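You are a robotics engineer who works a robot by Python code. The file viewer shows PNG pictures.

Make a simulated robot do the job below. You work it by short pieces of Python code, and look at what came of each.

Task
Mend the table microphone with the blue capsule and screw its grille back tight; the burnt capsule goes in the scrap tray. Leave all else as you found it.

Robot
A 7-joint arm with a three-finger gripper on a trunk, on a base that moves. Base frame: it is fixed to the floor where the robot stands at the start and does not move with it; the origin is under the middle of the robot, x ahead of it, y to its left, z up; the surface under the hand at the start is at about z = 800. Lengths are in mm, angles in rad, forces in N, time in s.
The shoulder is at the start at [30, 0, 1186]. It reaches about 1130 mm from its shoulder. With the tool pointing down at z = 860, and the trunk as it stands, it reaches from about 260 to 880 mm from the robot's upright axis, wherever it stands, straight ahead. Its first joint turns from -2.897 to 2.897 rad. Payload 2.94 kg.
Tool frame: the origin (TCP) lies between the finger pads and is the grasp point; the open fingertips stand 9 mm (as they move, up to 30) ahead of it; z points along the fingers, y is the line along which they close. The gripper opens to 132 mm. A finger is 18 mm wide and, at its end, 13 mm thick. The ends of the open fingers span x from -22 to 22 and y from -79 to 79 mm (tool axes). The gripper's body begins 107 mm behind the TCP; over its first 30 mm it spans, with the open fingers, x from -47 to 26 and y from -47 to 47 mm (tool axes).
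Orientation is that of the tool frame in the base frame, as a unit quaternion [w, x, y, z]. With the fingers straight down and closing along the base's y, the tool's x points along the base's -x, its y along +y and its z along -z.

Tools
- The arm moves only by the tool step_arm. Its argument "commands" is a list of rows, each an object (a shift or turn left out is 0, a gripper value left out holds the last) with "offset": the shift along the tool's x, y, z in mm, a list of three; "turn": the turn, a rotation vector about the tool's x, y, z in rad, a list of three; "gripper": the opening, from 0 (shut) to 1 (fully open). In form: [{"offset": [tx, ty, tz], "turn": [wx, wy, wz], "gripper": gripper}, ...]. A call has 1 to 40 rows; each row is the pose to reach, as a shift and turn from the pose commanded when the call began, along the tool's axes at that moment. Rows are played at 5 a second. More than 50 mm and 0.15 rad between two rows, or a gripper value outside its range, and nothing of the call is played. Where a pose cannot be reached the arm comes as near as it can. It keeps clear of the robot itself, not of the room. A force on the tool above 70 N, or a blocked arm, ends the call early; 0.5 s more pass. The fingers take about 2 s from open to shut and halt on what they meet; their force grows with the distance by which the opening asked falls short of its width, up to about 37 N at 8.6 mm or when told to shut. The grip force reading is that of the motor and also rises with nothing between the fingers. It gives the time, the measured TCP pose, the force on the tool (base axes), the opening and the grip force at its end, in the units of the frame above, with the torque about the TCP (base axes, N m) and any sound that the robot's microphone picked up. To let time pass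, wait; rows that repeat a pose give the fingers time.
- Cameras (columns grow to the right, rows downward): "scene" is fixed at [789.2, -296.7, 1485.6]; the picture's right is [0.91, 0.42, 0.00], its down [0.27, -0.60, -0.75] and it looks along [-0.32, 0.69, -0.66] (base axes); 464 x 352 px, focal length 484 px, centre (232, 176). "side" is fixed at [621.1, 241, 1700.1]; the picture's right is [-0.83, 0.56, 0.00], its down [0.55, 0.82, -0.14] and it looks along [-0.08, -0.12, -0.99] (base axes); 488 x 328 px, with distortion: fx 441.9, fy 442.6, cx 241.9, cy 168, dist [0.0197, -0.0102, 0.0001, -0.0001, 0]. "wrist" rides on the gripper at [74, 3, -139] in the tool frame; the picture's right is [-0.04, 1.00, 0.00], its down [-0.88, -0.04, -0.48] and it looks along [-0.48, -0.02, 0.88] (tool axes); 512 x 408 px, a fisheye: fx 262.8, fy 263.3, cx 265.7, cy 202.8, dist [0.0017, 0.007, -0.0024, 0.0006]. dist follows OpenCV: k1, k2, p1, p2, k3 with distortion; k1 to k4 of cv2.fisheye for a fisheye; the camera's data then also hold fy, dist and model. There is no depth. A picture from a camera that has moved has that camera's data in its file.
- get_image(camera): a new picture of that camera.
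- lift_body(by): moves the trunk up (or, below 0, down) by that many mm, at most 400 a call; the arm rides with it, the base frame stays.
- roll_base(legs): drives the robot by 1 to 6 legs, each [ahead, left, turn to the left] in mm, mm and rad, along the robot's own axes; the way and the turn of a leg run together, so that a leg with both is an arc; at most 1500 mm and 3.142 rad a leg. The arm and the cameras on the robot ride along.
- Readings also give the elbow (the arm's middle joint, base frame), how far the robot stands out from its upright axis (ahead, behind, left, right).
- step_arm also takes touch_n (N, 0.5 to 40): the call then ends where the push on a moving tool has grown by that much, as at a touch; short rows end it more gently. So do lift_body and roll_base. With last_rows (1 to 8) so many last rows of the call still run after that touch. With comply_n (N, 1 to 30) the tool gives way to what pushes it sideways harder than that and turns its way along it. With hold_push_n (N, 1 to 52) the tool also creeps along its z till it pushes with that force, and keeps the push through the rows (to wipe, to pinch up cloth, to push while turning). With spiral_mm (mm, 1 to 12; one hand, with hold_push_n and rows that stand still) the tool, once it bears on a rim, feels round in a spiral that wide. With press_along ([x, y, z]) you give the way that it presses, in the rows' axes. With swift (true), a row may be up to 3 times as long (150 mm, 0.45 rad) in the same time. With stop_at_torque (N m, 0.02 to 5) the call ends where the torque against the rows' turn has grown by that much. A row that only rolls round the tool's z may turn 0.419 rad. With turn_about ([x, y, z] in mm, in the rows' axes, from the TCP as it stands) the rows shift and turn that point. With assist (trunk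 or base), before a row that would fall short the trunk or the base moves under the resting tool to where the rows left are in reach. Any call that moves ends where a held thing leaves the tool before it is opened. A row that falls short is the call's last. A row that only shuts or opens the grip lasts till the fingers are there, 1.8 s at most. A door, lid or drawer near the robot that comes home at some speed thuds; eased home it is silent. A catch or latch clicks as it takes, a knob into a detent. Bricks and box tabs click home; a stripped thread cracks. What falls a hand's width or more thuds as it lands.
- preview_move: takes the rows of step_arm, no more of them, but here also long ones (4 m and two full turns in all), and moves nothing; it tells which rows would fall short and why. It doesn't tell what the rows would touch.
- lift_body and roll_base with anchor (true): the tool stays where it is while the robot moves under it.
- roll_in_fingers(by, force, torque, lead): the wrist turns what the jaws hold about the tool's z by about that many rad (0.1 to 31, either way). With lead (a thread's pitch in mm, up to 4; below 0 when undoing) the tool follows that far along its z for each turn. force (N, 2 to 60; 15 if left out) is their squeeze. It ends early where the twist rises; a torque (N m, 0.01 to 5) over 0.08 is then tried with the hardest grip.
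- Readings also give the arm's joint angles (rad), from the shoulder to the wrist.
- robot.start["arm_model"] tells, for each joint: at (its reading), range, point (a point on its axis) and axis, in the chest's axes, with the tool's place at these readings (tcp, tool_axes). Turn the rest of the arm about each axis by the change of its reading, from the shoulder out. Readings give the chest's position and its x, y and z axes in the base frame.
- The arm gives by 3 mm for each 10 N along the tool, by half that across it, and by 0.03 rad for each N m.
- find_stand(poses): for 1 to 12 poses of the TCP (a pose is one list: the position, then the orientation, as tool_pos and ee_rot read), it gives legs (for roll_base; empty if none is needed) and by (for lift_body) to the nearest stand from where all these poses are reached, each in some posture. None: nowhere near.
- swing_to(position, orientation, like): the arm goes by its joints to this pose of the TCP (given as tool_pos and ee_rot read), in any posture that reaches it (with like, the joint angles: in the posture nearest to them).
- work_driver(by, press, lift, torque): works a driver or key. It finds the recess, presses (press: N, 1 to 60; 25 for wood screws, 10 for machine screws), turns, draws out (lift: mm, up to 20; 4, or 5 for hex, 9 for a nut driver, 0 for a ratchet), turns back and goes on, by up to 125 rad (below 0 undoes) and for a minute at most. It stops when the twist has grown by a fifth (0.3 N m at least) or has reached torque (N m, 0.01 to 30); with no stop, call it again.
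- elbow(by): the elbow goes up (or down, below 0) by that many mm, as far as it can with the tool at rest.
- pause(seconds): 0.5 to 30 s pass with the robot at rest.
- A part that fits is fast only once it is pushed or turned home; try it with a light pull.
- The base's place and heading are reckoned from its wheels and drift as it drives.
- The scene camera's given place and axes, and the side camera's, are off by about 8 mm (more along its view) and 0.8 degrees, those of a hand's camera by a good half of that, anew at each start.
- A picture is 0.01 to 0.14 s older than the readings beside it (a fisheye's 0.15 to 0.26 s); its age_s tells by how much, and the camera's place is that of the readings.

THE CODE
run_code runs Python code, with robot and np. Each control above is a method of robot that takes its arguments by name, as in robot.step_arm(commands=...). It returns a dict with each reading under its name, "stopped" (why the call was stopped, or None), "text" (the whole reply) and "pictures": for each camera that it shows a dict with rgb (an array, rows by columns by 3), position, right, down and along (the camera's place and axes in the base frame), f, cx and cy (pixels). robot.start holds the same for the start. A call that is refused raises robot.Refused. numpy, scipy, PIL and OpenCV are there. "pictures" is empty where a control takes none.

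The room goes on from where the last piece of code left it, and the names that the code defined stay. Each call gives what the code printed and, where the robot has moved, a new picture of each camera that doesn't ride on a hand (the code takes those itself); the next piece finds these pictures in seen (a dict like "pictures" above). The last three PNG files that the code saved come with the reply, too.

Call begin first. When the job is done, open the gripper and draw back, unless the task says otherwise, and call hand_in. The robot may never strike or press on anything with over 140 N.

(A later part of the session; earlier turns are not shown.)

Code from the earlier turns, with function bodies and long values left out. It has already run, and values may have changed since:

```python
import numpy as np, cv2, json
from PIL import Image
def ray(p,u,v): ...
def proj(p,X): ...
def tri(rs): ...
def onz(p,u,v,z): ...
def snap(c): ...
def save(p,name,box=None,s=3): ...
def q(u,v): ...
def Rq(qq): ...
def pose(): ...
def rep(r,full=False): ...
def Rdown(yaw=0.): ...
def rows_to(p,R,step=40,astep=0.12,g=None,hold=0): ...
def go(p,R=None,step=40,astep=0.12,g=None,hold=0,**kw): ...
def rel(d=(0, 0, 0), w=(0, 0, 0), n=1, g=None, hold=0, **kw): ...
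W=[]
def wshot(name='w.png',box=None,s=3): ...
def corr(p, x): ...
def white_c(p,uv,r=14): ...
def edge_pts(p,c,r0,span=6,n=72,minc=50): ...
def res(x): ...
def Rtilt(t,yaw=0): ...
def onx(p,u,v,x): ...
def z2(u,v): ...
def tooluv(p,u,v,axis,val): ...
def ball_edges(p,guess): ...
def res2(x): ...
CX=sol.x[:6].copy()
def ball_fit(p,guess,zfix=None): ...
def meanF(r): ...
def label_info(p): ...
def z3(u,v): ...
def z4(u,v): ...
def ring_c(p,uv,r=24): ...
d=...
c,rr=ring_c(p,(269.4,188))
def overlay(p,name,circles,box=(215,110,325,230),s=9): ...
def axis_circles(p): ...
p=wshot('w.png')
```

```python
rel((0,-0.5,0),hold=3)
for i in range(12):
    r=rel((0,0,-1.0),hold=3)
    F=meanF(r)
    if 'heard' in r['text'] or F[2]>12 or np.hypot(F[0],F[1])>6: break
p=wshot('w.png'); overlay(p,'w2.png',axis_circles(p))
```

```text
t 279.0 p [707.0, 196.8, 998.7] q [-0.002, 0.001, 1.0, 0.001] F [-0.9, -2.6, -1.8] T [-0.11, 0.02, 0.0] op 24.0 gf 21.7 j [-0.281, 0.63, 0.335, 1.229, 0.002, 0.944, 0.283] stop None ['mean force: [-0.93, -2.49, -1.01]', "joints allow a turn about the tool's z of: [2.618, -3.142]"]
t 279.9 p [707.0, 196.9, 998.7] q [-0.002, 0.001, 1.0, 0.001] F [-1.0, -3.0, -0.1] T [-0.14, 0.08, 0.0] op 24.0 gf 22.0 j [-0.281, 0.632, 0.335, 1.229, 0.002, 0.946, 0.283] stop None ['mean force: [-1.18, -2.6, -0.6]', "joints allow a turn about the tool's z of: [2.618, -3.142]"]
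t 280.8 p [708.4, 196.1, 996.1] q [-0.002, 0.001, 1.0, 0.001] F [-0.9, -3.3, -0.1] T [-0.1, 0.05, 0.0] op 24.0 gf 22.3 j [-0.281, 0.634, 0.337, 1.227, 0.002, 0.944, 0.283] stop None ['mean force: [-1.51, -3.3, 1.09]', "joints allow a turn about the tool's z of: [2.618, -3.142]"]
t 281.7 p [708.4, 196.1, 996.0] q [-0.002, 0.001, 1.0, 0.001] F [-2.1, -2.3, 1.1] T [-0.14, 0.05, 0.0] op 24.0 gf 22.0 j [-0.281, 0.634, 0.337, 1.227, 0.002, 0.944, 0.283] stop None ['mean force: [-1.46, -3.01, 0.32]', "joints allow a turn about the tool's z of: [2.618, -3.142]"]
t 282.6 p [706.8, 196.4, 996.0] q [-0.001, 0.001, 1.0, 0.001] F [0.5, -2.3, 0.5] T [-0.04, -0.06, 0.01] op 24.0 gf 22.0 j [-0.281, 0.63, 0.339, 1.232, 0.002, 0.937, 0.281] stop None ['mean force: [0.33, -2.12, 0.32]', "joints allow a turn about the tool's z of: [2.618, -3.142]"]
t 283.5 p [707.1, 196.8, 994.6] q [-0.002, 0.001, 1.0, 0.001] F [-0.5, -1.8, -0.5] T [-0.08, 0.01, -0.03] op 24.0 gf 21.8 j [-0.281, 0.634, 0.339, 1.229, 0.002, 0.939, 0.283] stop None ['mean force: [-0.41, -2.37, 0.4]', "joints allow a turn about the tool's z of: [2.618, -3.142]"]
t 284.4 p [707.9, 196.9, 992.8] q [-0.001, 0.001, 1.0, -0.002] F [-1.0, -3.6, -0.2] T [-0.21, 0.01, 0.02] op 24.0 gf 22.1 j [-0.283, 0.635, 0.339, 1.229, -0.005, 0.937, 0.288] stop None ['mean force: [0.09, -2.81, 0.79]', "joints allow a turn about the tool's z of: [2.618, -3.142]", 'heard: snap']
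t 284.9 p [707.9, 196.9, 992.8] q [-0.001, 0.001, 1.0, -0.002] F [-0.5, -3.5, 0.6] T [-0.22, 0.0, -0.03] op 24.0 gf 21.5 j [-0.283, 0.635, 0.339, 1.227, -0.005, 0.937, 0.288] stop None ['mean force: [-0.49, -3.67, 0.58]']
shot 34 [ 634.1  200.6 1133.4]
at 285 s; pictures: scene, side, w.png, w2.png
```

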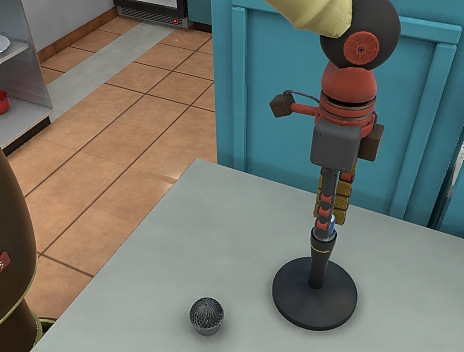

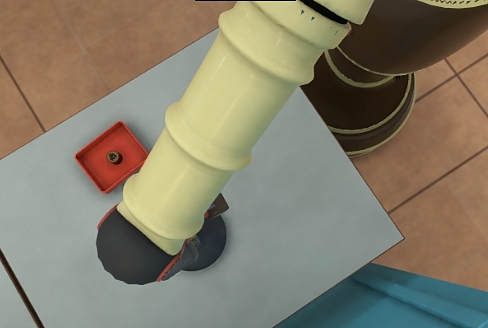

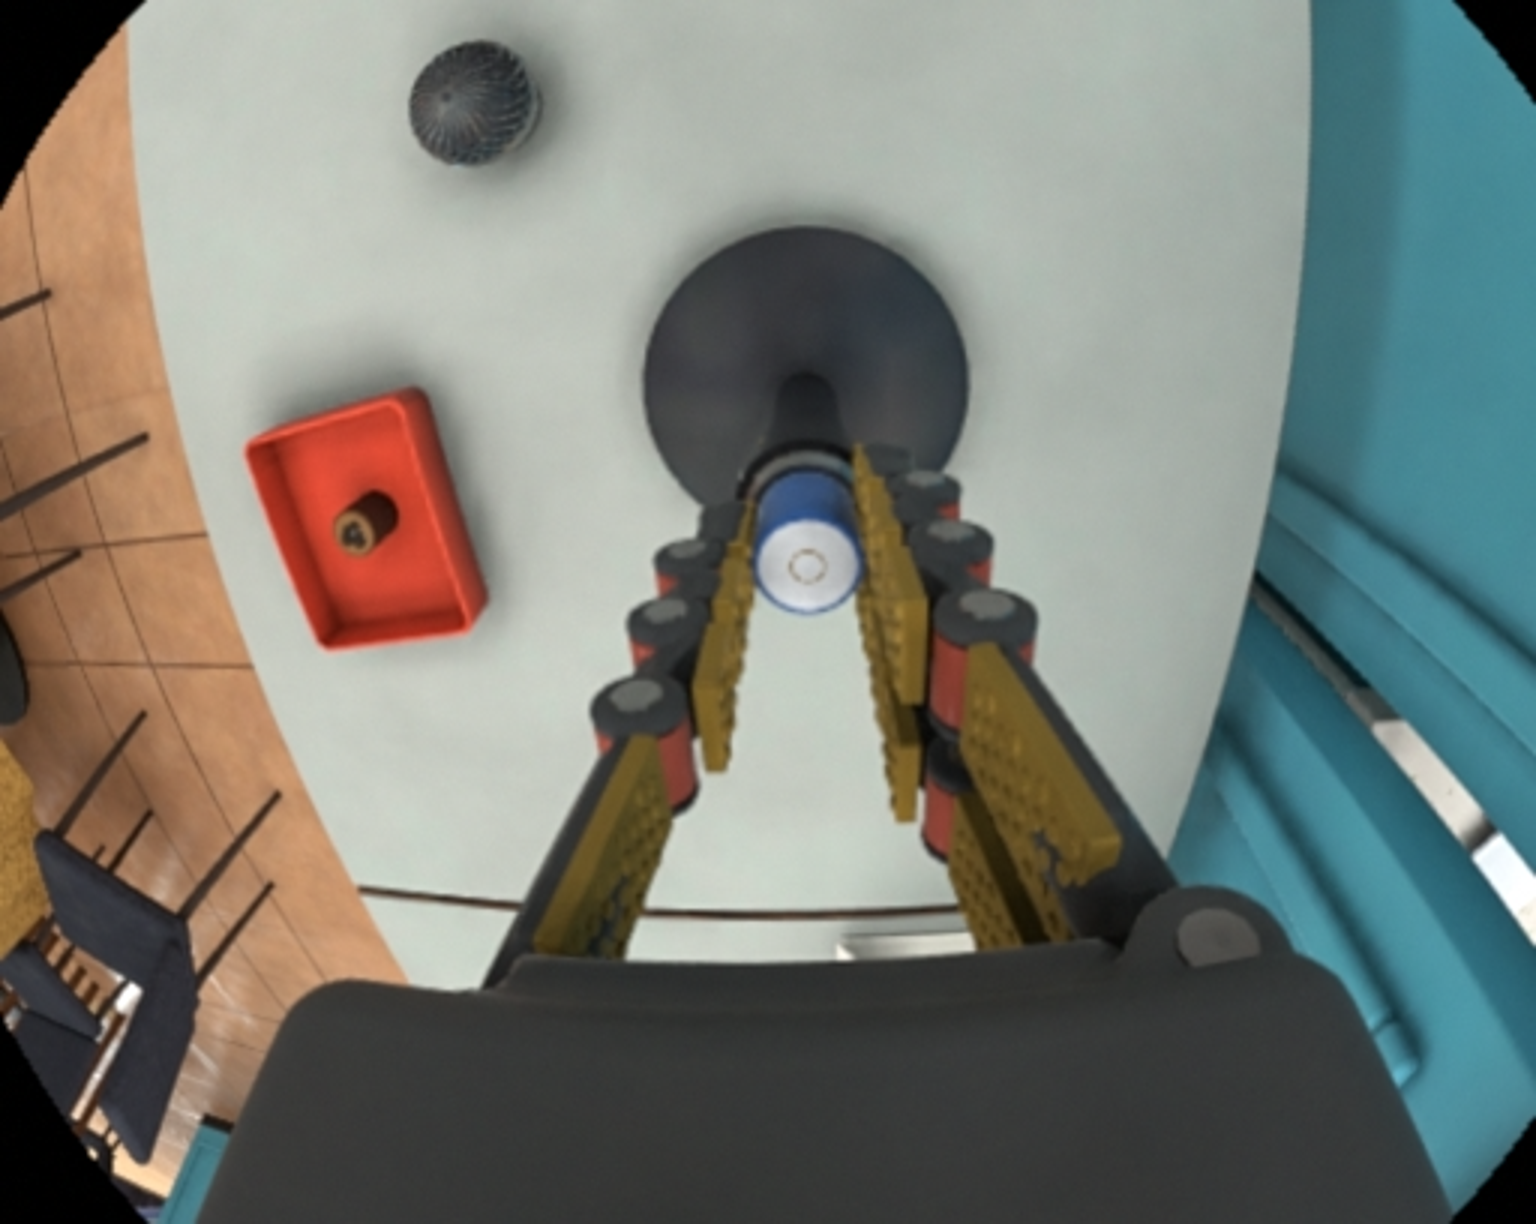

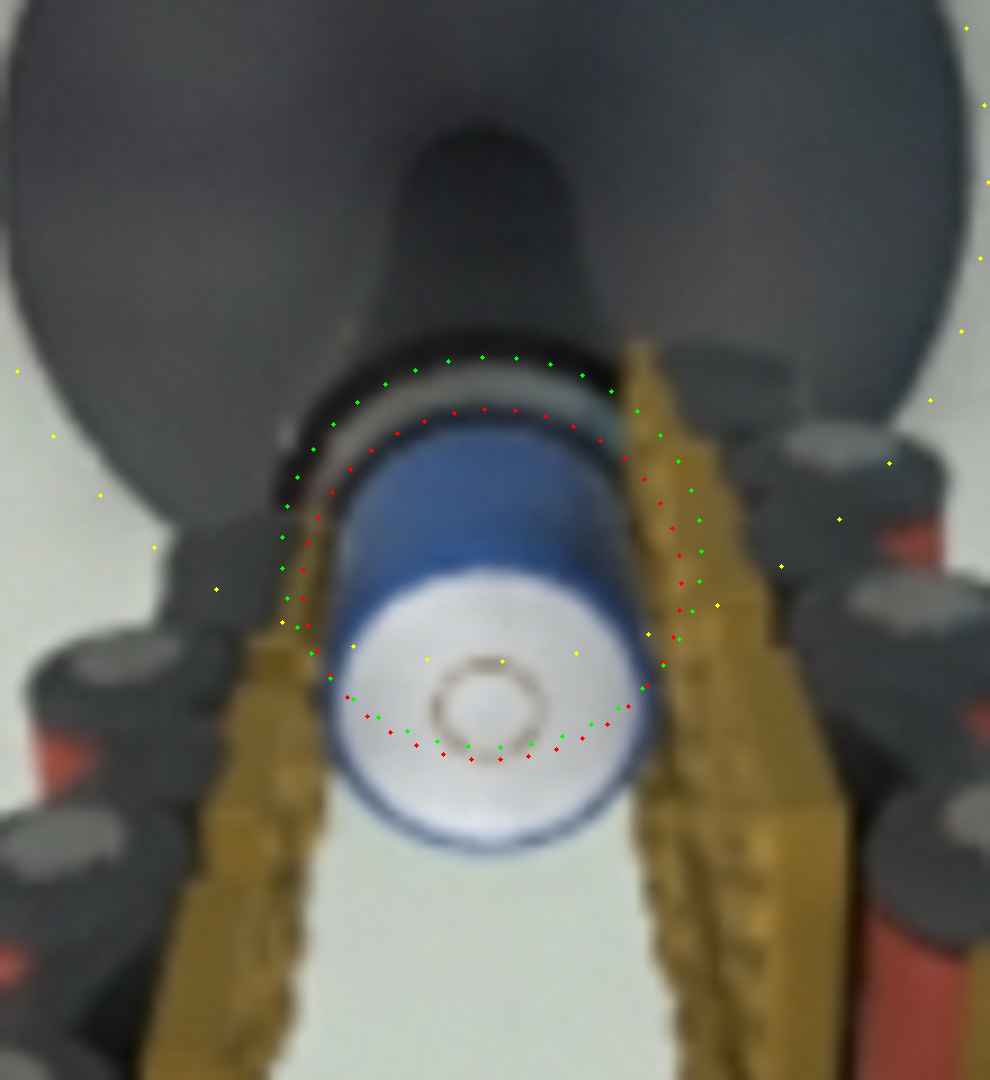

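```python
rel((0,-0.5,0),hold=3)
n=0
for i in range(6):
    r=rel((0,0,-1.0),hold=3); n+=1
    if meanF(r)[2]>8: break
rel((0,0,n*1.0),n=2,hold=3)
for i in range(4):
    r=rel((0,0,0.5),hold=4)
    if meanF(r)[2]<-2 or 'heard' in r['text']: break
up=0.5*(i+1)
rel((0,0,-up),hold=3)
```

```text
t 285.8 p [707.9, 196.9, 992.8] q [-0.001, 0.002, 1.0, -0.002] F [-0.8, -2.7, 2.7] T [-0.24, 0.05, 0.02] op 24.0 gf 21.9 j [-0.283, 0.637, 0.339, 1.227, -0.003, 0.939, 0.288] stop None ['mean force: [-1.1, -3.2, 1.9]', "joints allow a turn about the tool's z of: [2.618, -3.142]"]
t 286.7 p [707.9, 196.9, 992.8] q [-0.001, 0.002, 1.0, -0.002] F [-0.5, 0.3, 3.9] T [-0.24, 0.04, -0.03] op 24.0 gf 22.2 j [-0.281, 0.635, 0.339, 1.227, -0.003, 0.937, 0.286] stop None ['mean force: [-0.27, -0.03, 3.77]', "joints allow a turn about the tool's z of: [2.618, -3.142]"]
t 287.6 p [707.9, 196.8, 992.8] q [0.0, 0.002, 1.0, -0.002] F [-1.6, 0.7, 5.2] T [-0.21, 0.03, -0.01] op 24.0 gf 21.3 j [-0.281, 0.637, 0.339, 1.227, -0.002, 0.937, 0.284] stop None ['mean force: [-0.95, 1.11, 5.06]', "joints allow a turn about the tool's z of: [2.618, -3.142]"]
t 288.5 p [707.9, 196.9, 992.8] q [0.0, 0.002, 1.0, -0.002] F [-1.5, -1.3, 6.8] T [-0.22, 0.02, 0.0] op 24.0 gf 21.7 j [-0.281, 0.637, 0.339, 1.225, -0.002, 0.937, 0.286] stop None ['mean force: [-0.96, -1.18, 7.39]', "joints allow a turn about the tool's z of: [2.618, -3.142]"]
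t 289.4 p [707.9, 196.8, 992.8] q [0.0, 0.001, 1.0, -0.002] F [-2.3, -0.3, 9.1] T [-0.18, 0.04, -0.01] op 24.0 gf 22.1 j [-0.281, 0.639, 0.339, 1.225, -0.002, 0.937, 0.284] stop None ['mean force: [-2.35, 0.12, 8.98]', "joints allow a turn about the tool's z of: [2.618, -3.142]"]
t 290.5 p [707.9, 196.8, 992.8] q [-0.001, 0.001, 1.0, -0.002] F [0.5, 1.6, 2.8] T [-0.18, -0.02, 0.02] op 24.5 gf 21.7 j [-0.279, 0.634, 0.34, 1.23, 0.0, 0.935, 0.283] stop None ['mean force: [-1.08, 0.78, 2.37]', "joints allow a turn about the tool's z of: [2.618, -3.142]"]
t 291.6 p [707.9, 196.8, 992.8] q [-0.001, 0.001, 1.0, -0.002] F [1.5, 2.9, 1.0] T [-0.15, -0.05, 0.0] op 24.0 gf 21.8 j [-0.279, 0.632, 0.34, 1.232, 0.0, 0.934, 0.281] stop None ['mean force: [0.72, 3.31, 0.73]', "joints allow a turn about the tool's z of: [2.618, -3.142]"]
t 292.7 p [707.9, 196.8, 992.8] q [-0.001, 0.001, 1.0, -0.002] F [0.6, 3.8, 0.0] T [-0.13, -0.03, -0.01] op 24.0 gf 21.7 j [-0.279, 0.63, 0.34, 1.232, 0.0, 0.934, 0.281] stop None ['mean force: [1.07, 3.55, 0.63]', "joints allow a turn about the tool's z of: [2.618, -3.142]"]
t 293.8 p [707.9, 196.8, 992.8] q [-0.001, 0.001, 1.0, -0.002] F [1.7, 3.0, -2.1] T [-0.13, -0.06, -0.01] op 24.0 gf 22.1 j [-0.279, 0.63, 0.342, 1.234, 0.002, 0.932, 0.283] stop None ['mean force: [1.6, 3.62, -1.07]', "joints allow a turn about the tool's z of: [2.618, -3.142]"]
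t 294.9 p [707.9, 196.7, 992.8] q [-0.001, 0.001, 1.0, -0.001] F [2.0, 3.6, -0.8] T [-0.07, -0.06, -0.03] op 24.0 gf 21.9 j [-0.279, 0.63, 0.342, 1.234, 0.002, 0.932, 0.281] stop None ['mean force: [1.97, 3.11, -1.48]', "joints allow a turn about the tool's z of: [2.618, -3.142]"]
t 295.8 p [707.8, 196.8, 992.8] q [-0.001, 0.001, 1.0, -0.001] F [3.1, 1.4, 0.5] T [-0.09, -0.04, 0.0] op 24.0 gf 22.4 j [-0.279, 0.63, 0.342, 1.234, 0.002, 0.932, 0.283] stop None ['mean force: [2.59, 1.42, 0.45]', "joints allow a turn about the tool's z of: [2.618, -3.142]"]
at 296 s; pictures: scene, side
```

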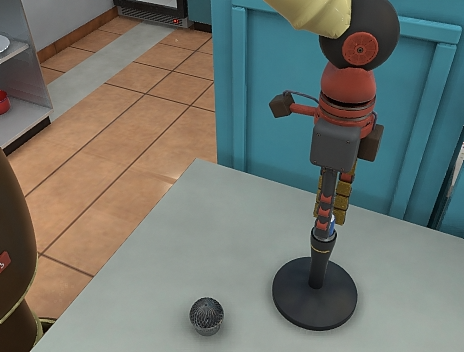

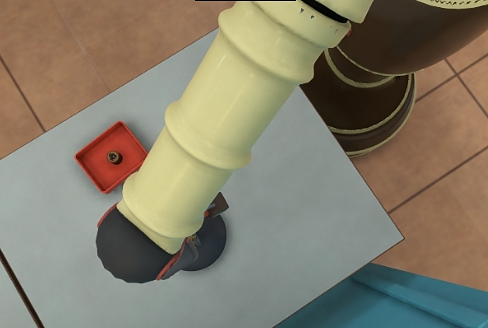

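```python
rel(g=28/132,hold=2)
rel(g=44/132,hold=1)
p=wshot('w0.png',(215,120,325,240),9)
rel((0,0,50),n=4)
go([620,197,1045],Rdown(0),g=1.0)
go([630,197,1010],Rtilt(0.9))
go([665,197,960],Rtilt(0.9))
p=wshot('w.png'); save(p,'w2.png',(200,130,340,270),8)
```

```text
t 297.0 p [706.4, 195.9, 991.6] q [0.002, 0.002, 1.0, 0.001] F [-0.9, 0.6, 0.8] T [0.0, 0.02, -0.02] op 28.1 gf 0.1 j [-0.281, 0.625, 0.346, 1.239, 0.002, 0.92, 0.283] stop None ['mean force: [1.43, 0.57, 1.09]', "joints allow a turn about the tool's z of: [2.618, -3.142]"]
t 298.2 p [706.6, 194.4, 992.0] q [0.001, 0.002, 1.0, 0.001] F [-0.4, 0.2, 1.0] T [0.0, 0.03, -0.01] op 44.2 gf 0.0 j [-0.279, 0.625, 0.346, 1.239, 0.0, 0.922, 0.283] stop None ['mean force: [-0.23, 0.05, 0.16]', "joints allow a turn about the tool's z of: [2.618, -3.142]"]
t 298.7 p [706.5, 194.4, 992.0] q [0.001, 0.002, 1.0, 0.001] F [0.3, 0.0, 0.3] T [-0.02, 0.02, 0.02] op 44.2 gf 0.0 j [-0.279, 0.625, 0.346, 1.239, 0.0, 0.922, 0.283] stop None ['mean force: [-0.01, 0.09, 0.2]']
shot 35 [ 631.7  198.6 1131. ]
t 300.0 p [707.5, 195.8, 1043.2] q [0.002, 0.002, 1.0, 0.001] F [-0.1, -0.3, 0.0] T [0.03, -0.01, 0.02] op 44.2 gf 0.1 j [-0.281, 0.583, 0.312, 1.232, 0.002, 1.002, 0.283] stop None ["joints allow a turn about the tool's z of: [2.618, -3.142]"]
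t 301.6 p [619.8, 197.0, 1047.6] q [0.001, -0.003, 1.0, 0.001] F [0.1, 0.2, 0.4] T [-0.02, -0.04, 0.04] op 132.1 gf 0.0 j [-0.321, 0.372, 0.4, 1.477, 0.0, 0.887, 0.316] stop None ["joints allow a turn about the tool's z of: [2.618, -3.316]"]
t 303.6 p [630.2, 197.4, 1007.8] q [0.431, 0.003, 0.902, 0.001] F [-0.3, -0.2, -1.4] T [-0.01, 0.01, -0.02] op 132.1 gf 0.0 j [-0.466, -0.435, 1.501, 1.319, -1.787, 0.368, 2.115] stop None ["joints allow a turn about the tool's z of: [0.873, -5.76]"]
t 304.4 p [665.7, 196.2, 961.9] q [0.435, -0.002, 0.9, -0.001] F [1.0, -0.5, -0.3] T [-0.01, 0.03, 0.01] op 132.1 gf 0.0 j [-0.429, -0.244, 1.482, 1.222, -2.037, 0.374, 2.339] stop None ["joints allow a turn about the tool's z of: [0.873, -5.76]"]
t 304.9 p [666.5, 196.3, 961.3] q [0.434, -0.002, 0.901, 0.0] F [0.1, -0.7, 0.2] T [0.0, 0.02, 0.01] op 132.1 gf 0.1 j [-0.429, -0.239, 1.482, 1.216, -2.037, 0.374, 2.339] stop None ['mean force: [0.2, -0.04, 0.09]']
shot 36 [511.1 199.9 990.4]
at 305 s; pictures: scene, side, w0.png, w.png, w2.png
```

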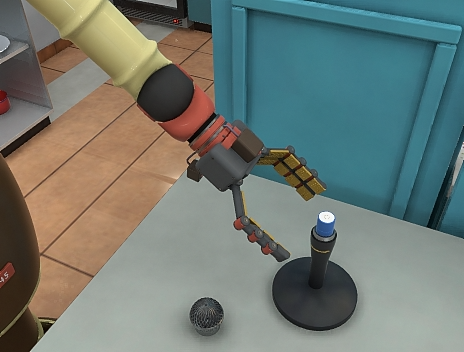

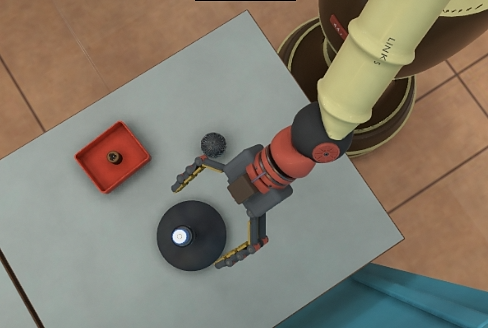

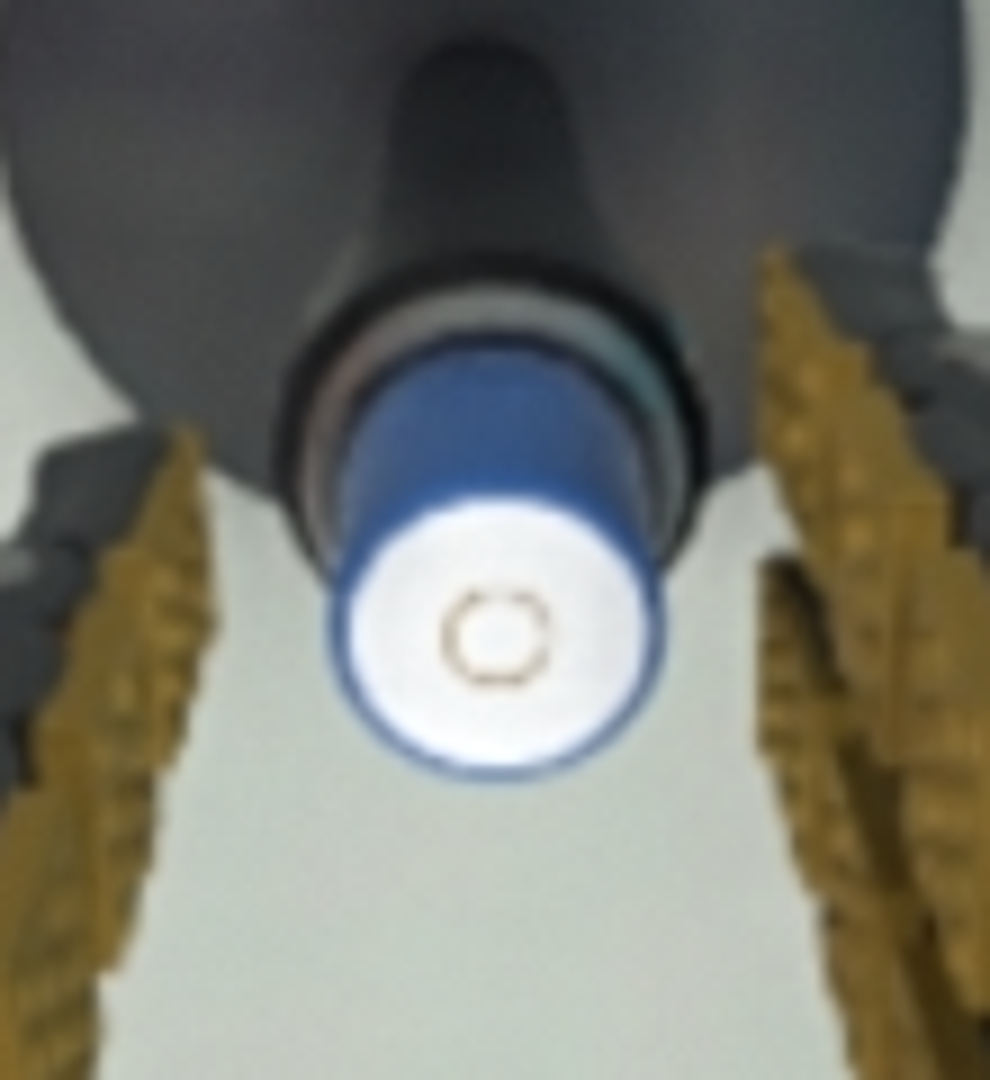

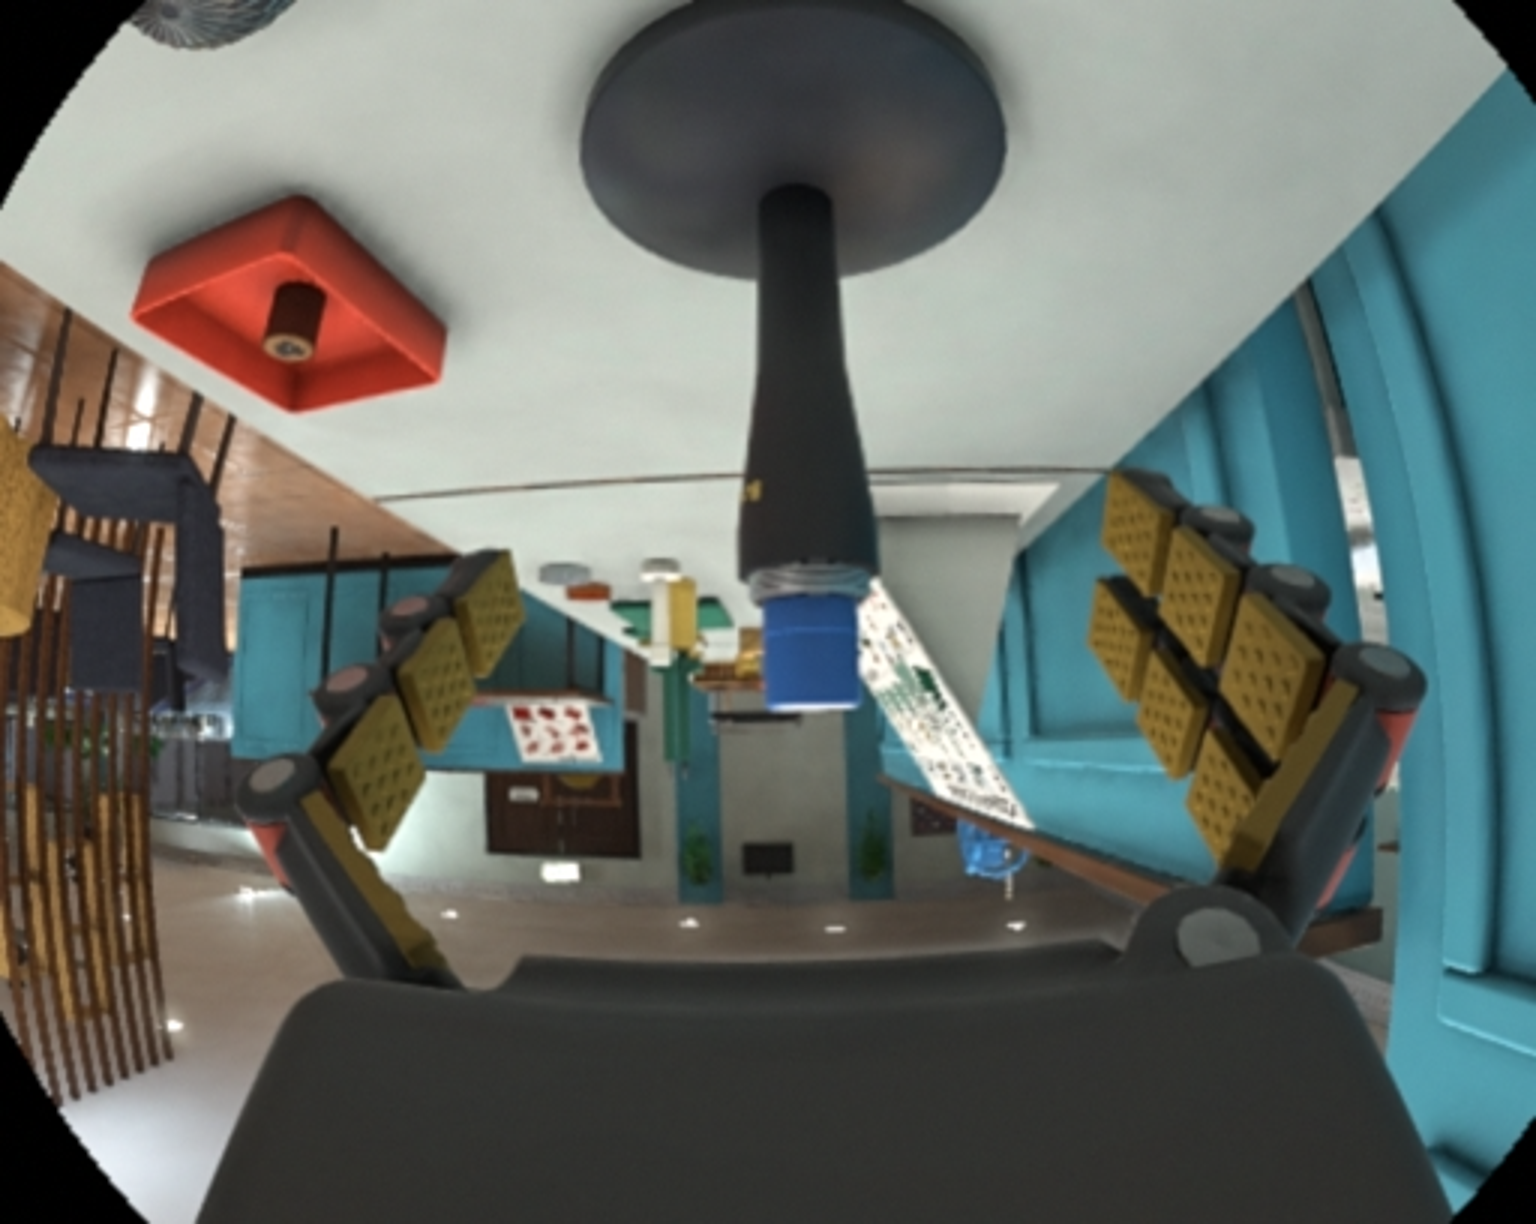

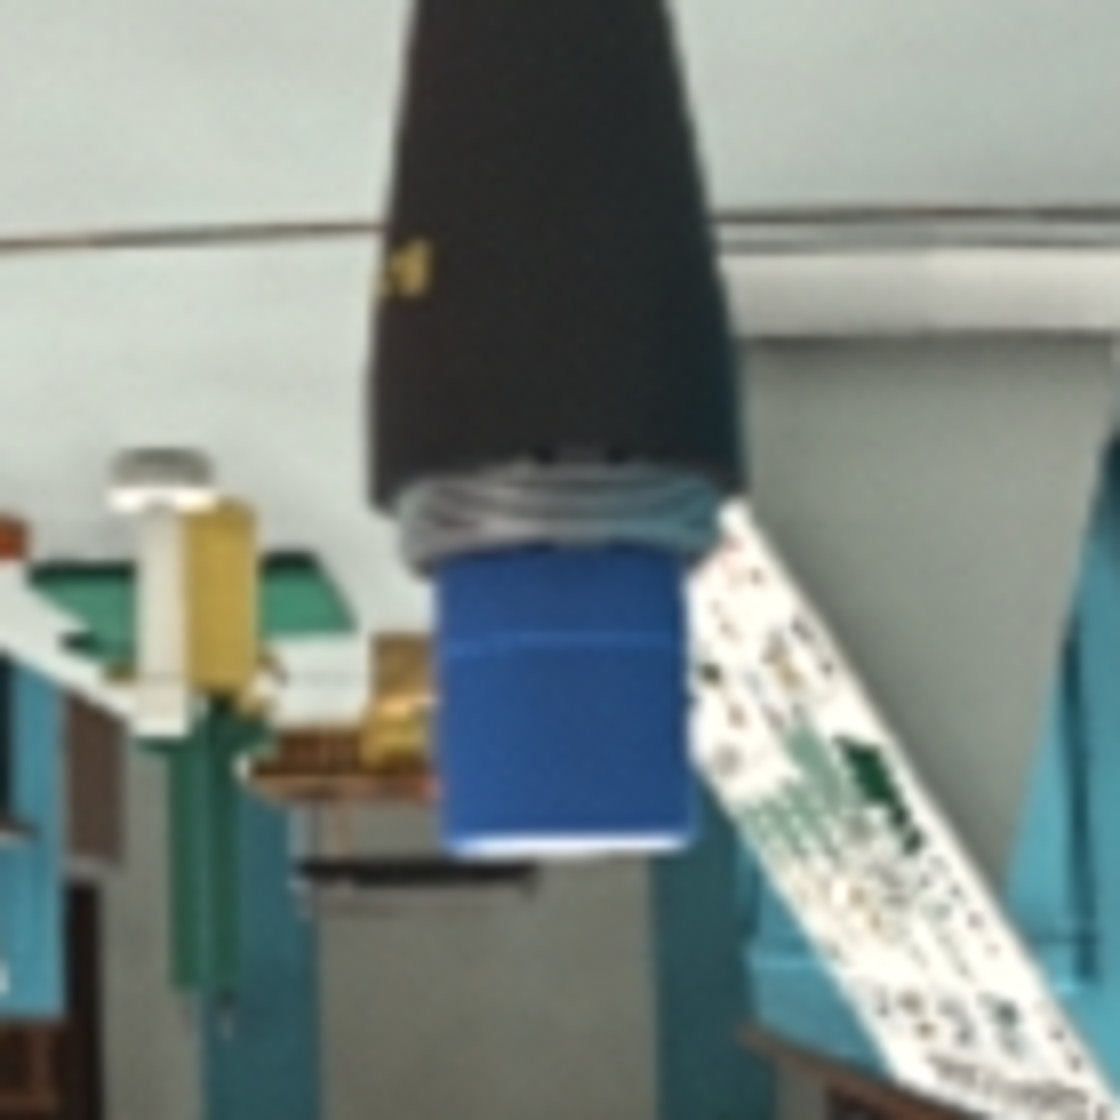

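```python
go([610,190,1020],Rtilt(0.9))
go([580,110,1030],Rdown(0),g=76/132)
go([571.3,70.6,900],Rdown(0),hold=2)
p=wshot('w.png')
GB=np.array([571.3,70.6,822.5]); print(ball_fit(W[18],GB,822.5)); print(ball_fit(p,GB),ball_fit(p,GB,822.5))
```

```text
t 305.9 p [607.3, 191.1, 1017.5] q [0.438, 0.001, 0.899, -0.001] F [0.6, -0.5, 0.0] T [0.0, 0.02, -0.01] op 132.1 gf 0.0 j [-0.48, -0.449, 1.429, 1.459, -1.932, 0.401, 2.272] stop None ["joints allow a turn about the tool's z of: [1.047, -5.76]"]
t 308.0 p [580.6, 110.3, 1029.9] q [0.002, -0.002, 1.0, 0.0] F [-0.2, 0.0, 0.2] T [0.02, 0.03, -0.01] op 75.9 gf 0.1 j [-0.194, 0.379, 0.182, 1.813, 0.0, 0.757, 0.188] stop None ["joints allow a turn about the tool's z of: [2.793, -3.142]"]
t 309.7 p [569.5, 70.8, 899.7] q [-0.003, 0.001, 1.0, -0.001] F [0.7, -0.3, 0.4] T [0.0, -0.03, 0.02] op 75.9 gf 0.0 j [-0.129, 0.515, 0.305, 1.812, 0.0, 0.51, 0.127] stop None ['mean force: [-0.09, -0.11, -0.48]', "joints allow a turn about the tool's z of: [2.793, -3.142]"]
t 310.2 p [569.5, 70.9, 899.9] q [-0.003, 0.001, 1.0, -0.001] F [-0.1, -0.6, 0.6] T [-0.01, 0.0, 0.02] op 75.9 gf 0.1 j [-0.129, 0.513, 0.305, 1.813, 0.0, 0.51, 0.127] stop None ['mean force: [0.15, -0.06, 0.25]']
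shot 37 [ 496.3   74.5 1040.9]
(array([571.85448648,  72.33659615, 822.5       ]), array([-0.1866933 ,  1.94490227, 17.98831432]), 30)
(array([571.70666849,  71.81137246, 821.34690019]), array([-2.67595247,  1.07334464, 78.53646723]), 53) (array([571.17995092,  71.83098855, 822.5       ]), array([-2.14228988,  1.08959731, 77.38651269]), 53)
at 310 s; pictures: scene, side, w.png
```

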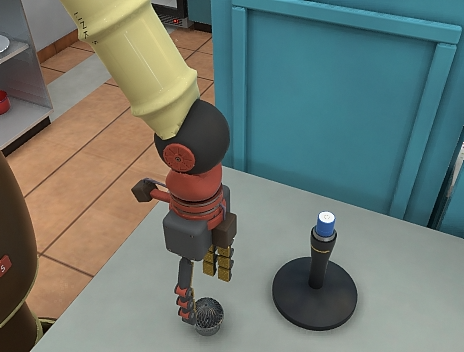

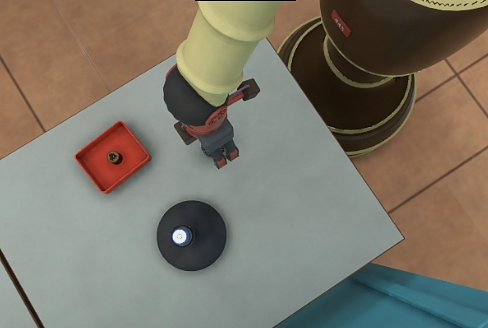

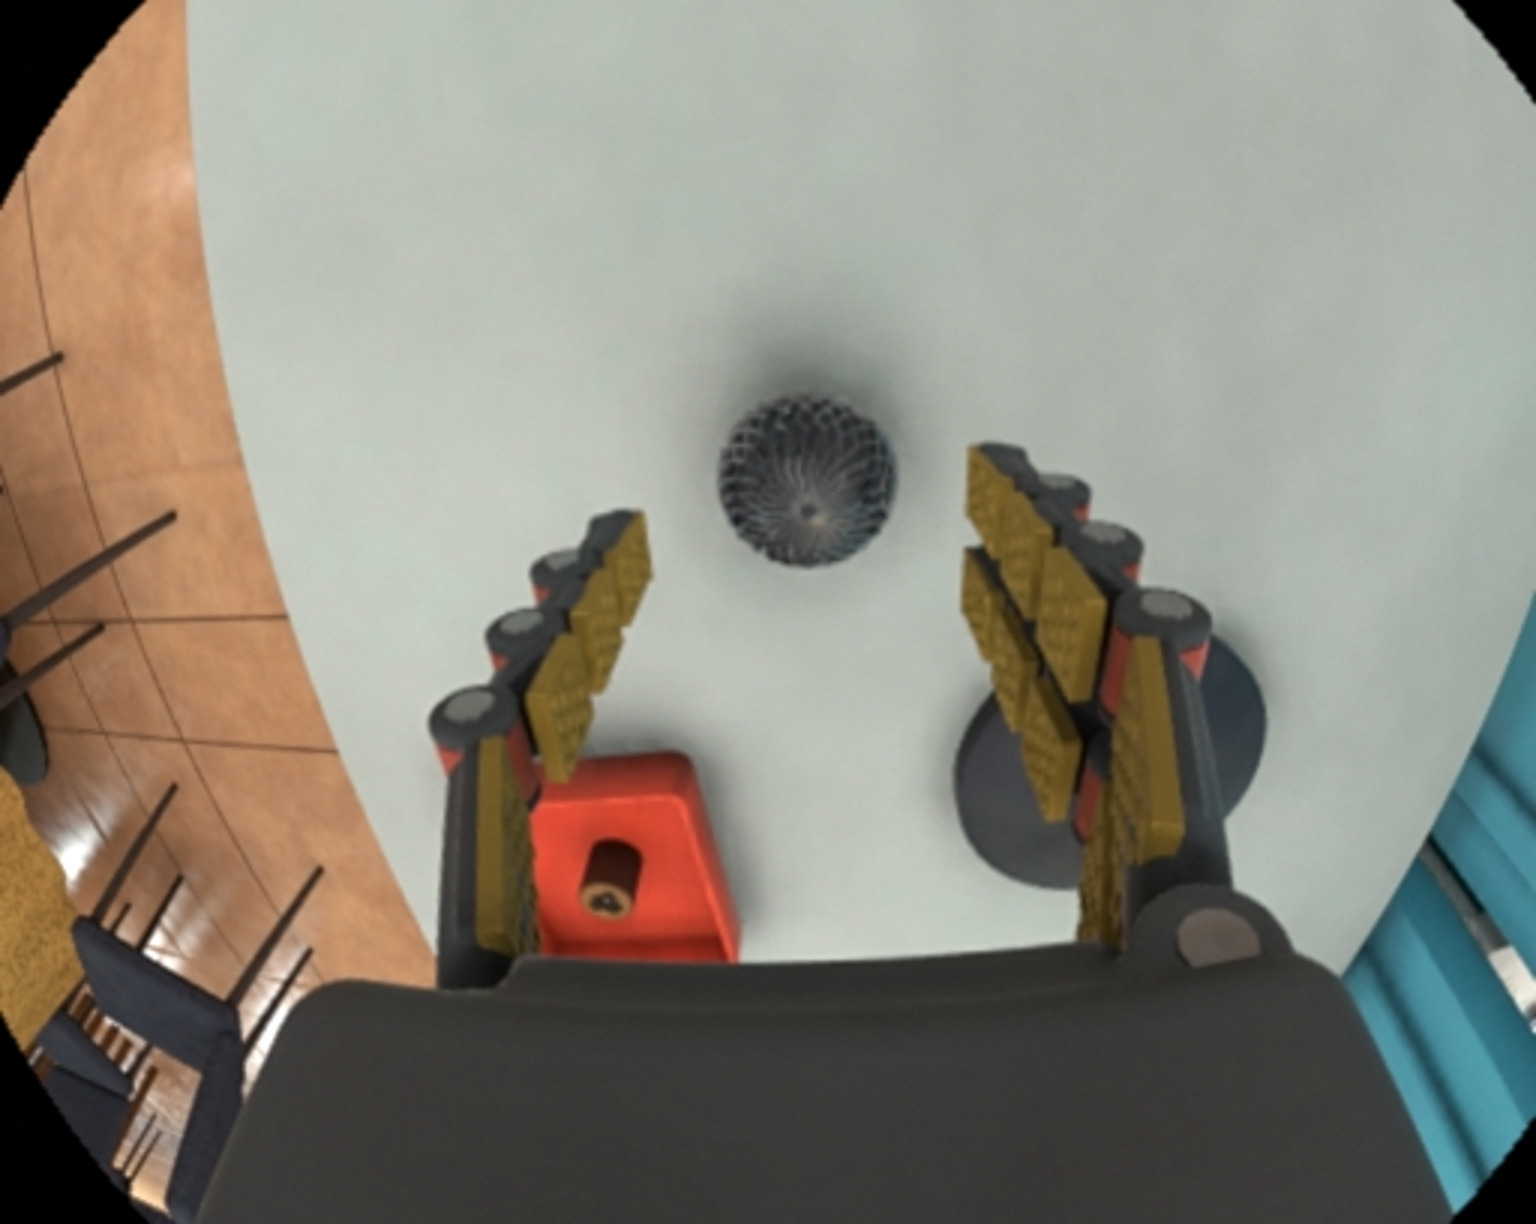

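```python
go([571.3,71.2,840.8],Rdown(0),step=8,touch_n=4,hold=2)
rel(g=62/132,hold=2)
p=wshot('w.png',(200,120,340,250),7); print(ball_fit(p,GB,822.5))
save(W[17],'w2.png',(200,120,340,250),7)
```

```text
t 313.1 p [572.9, 69.9, 840.8] q [0.001, 0.0, 1.0, 0.0] F [0.3, -0.8, 0.2] T [-0.01, 0.01, -0.03] op 75.9 gf 0.1 j [-0.126, 0.609, 0.351, 1.765, 0.005, 0.41, 0.12] stop None ['mean force: [-0.28, -0.14, 0.25]', "joints allow a turn about the tool's z of: [2.793, -3.142]"]
t 314.3 p [573.3, 69.5, 841.2] q [0.0, 0.0, 1.0, -0.001] F [0.0, 0.4, -0.5] T [0.03, -0.01, -0.01] op 62.0 gf 0.0 j [-0.126, 0.609, 0.349, 1.763, 0.002, 0.414, 0.122] stop None ['mean force: [0.01, 0.0, -0.06]', "joints allow a turn about the tool's z of: [2.793, -3.142]"]
t 314.8 p [573.3, 69.5, 841.2] q [0.0, 0.0, 1.0, -0.001] F [-0.8, 0.0, -0.5] T [-0.01, -0.01, -0.03] op 62.0 gf 0.0 j [-0.126, 0.609, 0.349, 1.763, 0.002, 0.414, 0.122] stop None ['mean force: [-0.46, 0.14, -0.06]']
shot 38 [498.   73.8 980.6]
(array([570.53842291,  72.6920424 , 822.5       ]), array([ 2.76157709,  3.22943598, 18.69357852]), 27)
at 315 s; pictures: scene, side, w.png, w2.png
```

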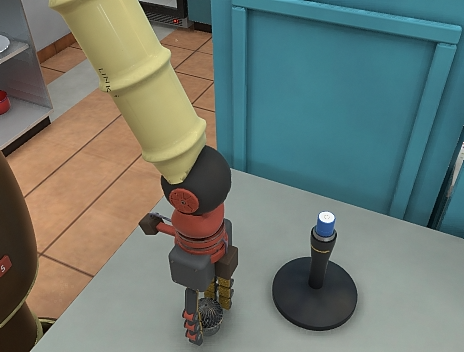

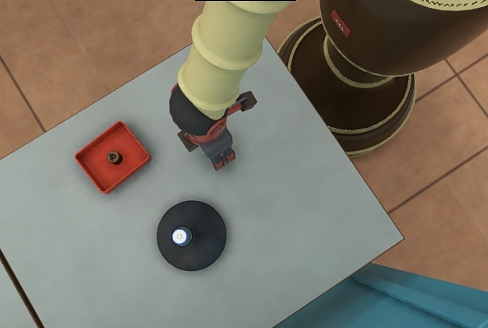

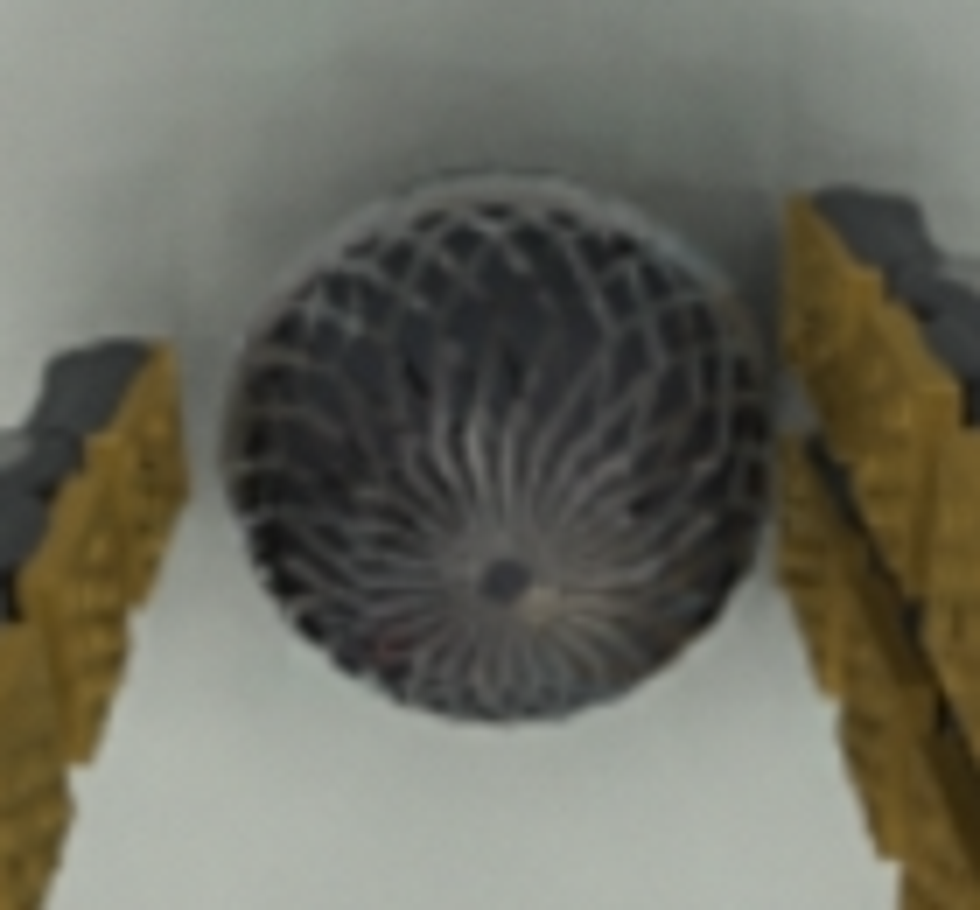

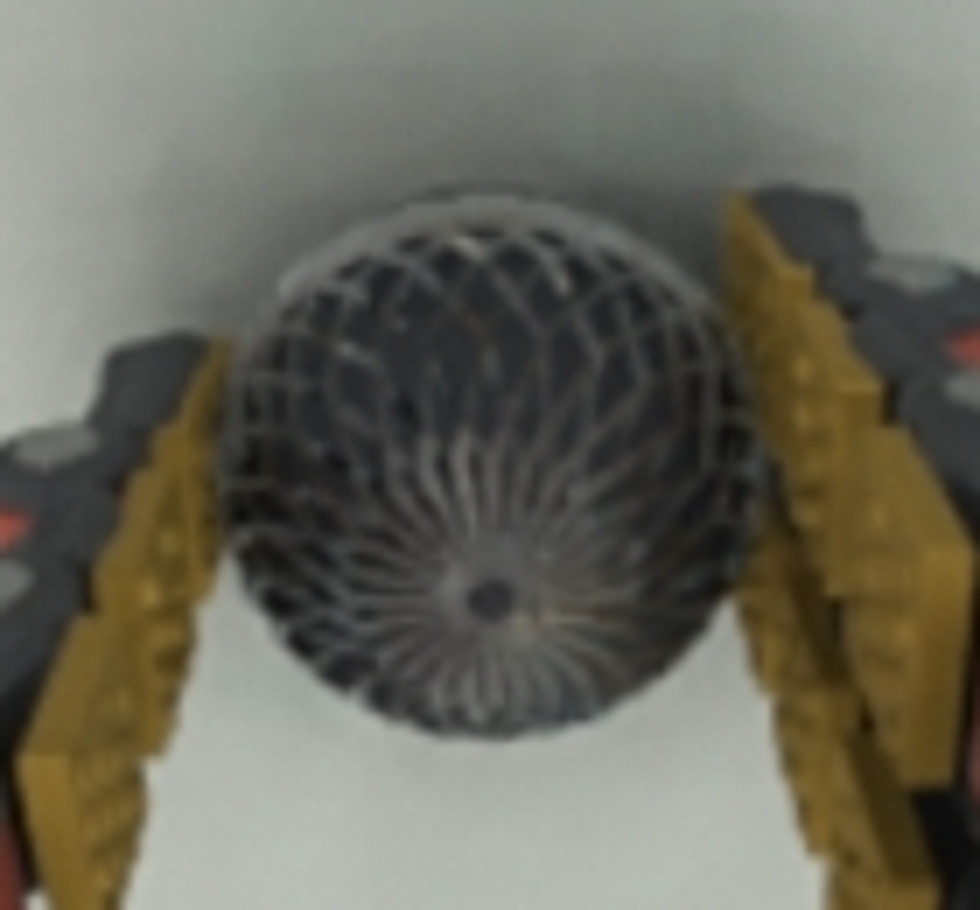

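```python
rel((-2.0,1.4,-0.3),hold=3)
p=wshot('w0.png',(200,120,340,250),7)
rel(g=53/132,hold=2)
rel(g=43/132,hold=4)
rel((0,0,30),n=6)
p=wshot('w.png',(200,120,340,250),7)
```

```text
t 315.7 p [570.3, 69.2, 841.3] q [0.0, 0.0, 1.0, -0.001] F [-0.6, -0.3, 0.8] T [0.01, 0.01, 0.0] op 62.0 gf 0.0 j [-0.127, 0.607, 0.353, 1.768, 0.002, 0.408, 0.126] stop None ['mean force: [0.33, 0.13, -0.39]', "joints allow a turn about the tool's z of: [2.793, -3.142]"]
t 316.2 p [570.3, 69.2, 841.3] q [0.0, 0.0, 1.0, -0.001] F [-0.2, 0.0, 0.0] T [-0.02, 0.01, -0.01] op 62.0 gf 0.1 j [-0.127, 0.607, 0.353, 1.768, 0.002, 0.408, 0.126] stop None ['mean force: [-0.29, -0.29, 0.19]']
shot 39 [495.2  73.6 980.1]
t 317.4 p [570.4, 69.6, 841.6] q [0.0, 0.0, 1.0, -0.001] F [0.4, 0.8, 0.6] T [0.0, -0.03, -0.03] op 53.2 gf 0.1 j [-0.129, 0.607, 0.351, 1.766, 0.0, 0.412, 0.129] stop None ['mean force: [0.0, 0.0, 0.11]', "joints allow a turn about the tool's z of: [2.793, -3.142]"]
t 319.2 p [569.8, 70.8, 840.9] q [-0.001, 0.0, 1.0, -0.002] F [-1.0, -1.4, 2.2] T [-0.04, 0.0, 0.0] op 50.8 gf 30.7 j [-0.129, 0.607, 0.351, 1.765, -0.007, 0.415, 0.136] stop None ['mean force: [-0.2, -0.67, 1.44]', "joints allow a turn about the tool's z of: [2.793, -3.142]"]
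t 320.9 p [569.7, 70.9, 870.9] q [-0.001, 0.0, 1.0, -0.002] F [-0.6, 0.1, 0.1] T [-0.01, 0.02, -0.02] op 50.8 gf 30.5 j [-0.129, 0.555, 0.335, 1.789, -0.005, 0.459, 0.133] stop None ["joints allow a turn about the tool's z of: [2.793, -3.142]"]
t 321.4 p [569.8, 71.3, 870.8] q [-0.001, 0.0, 1.0, -0.002] F [0.4, 1.6, 0.0] T [-0.01, -0.02, 0.01] op 50.8 gf 30.8 j [-0.129, 0.555, 0.335, 1.789, -0.005, 0.459, 0.134] stop None ['mean force: [0.24, 0.04, -0.14]']
shot 40 [ 495.9   75.1 1011.5]
at 321 s; pictures: scene, side, w0.png, w.png
```

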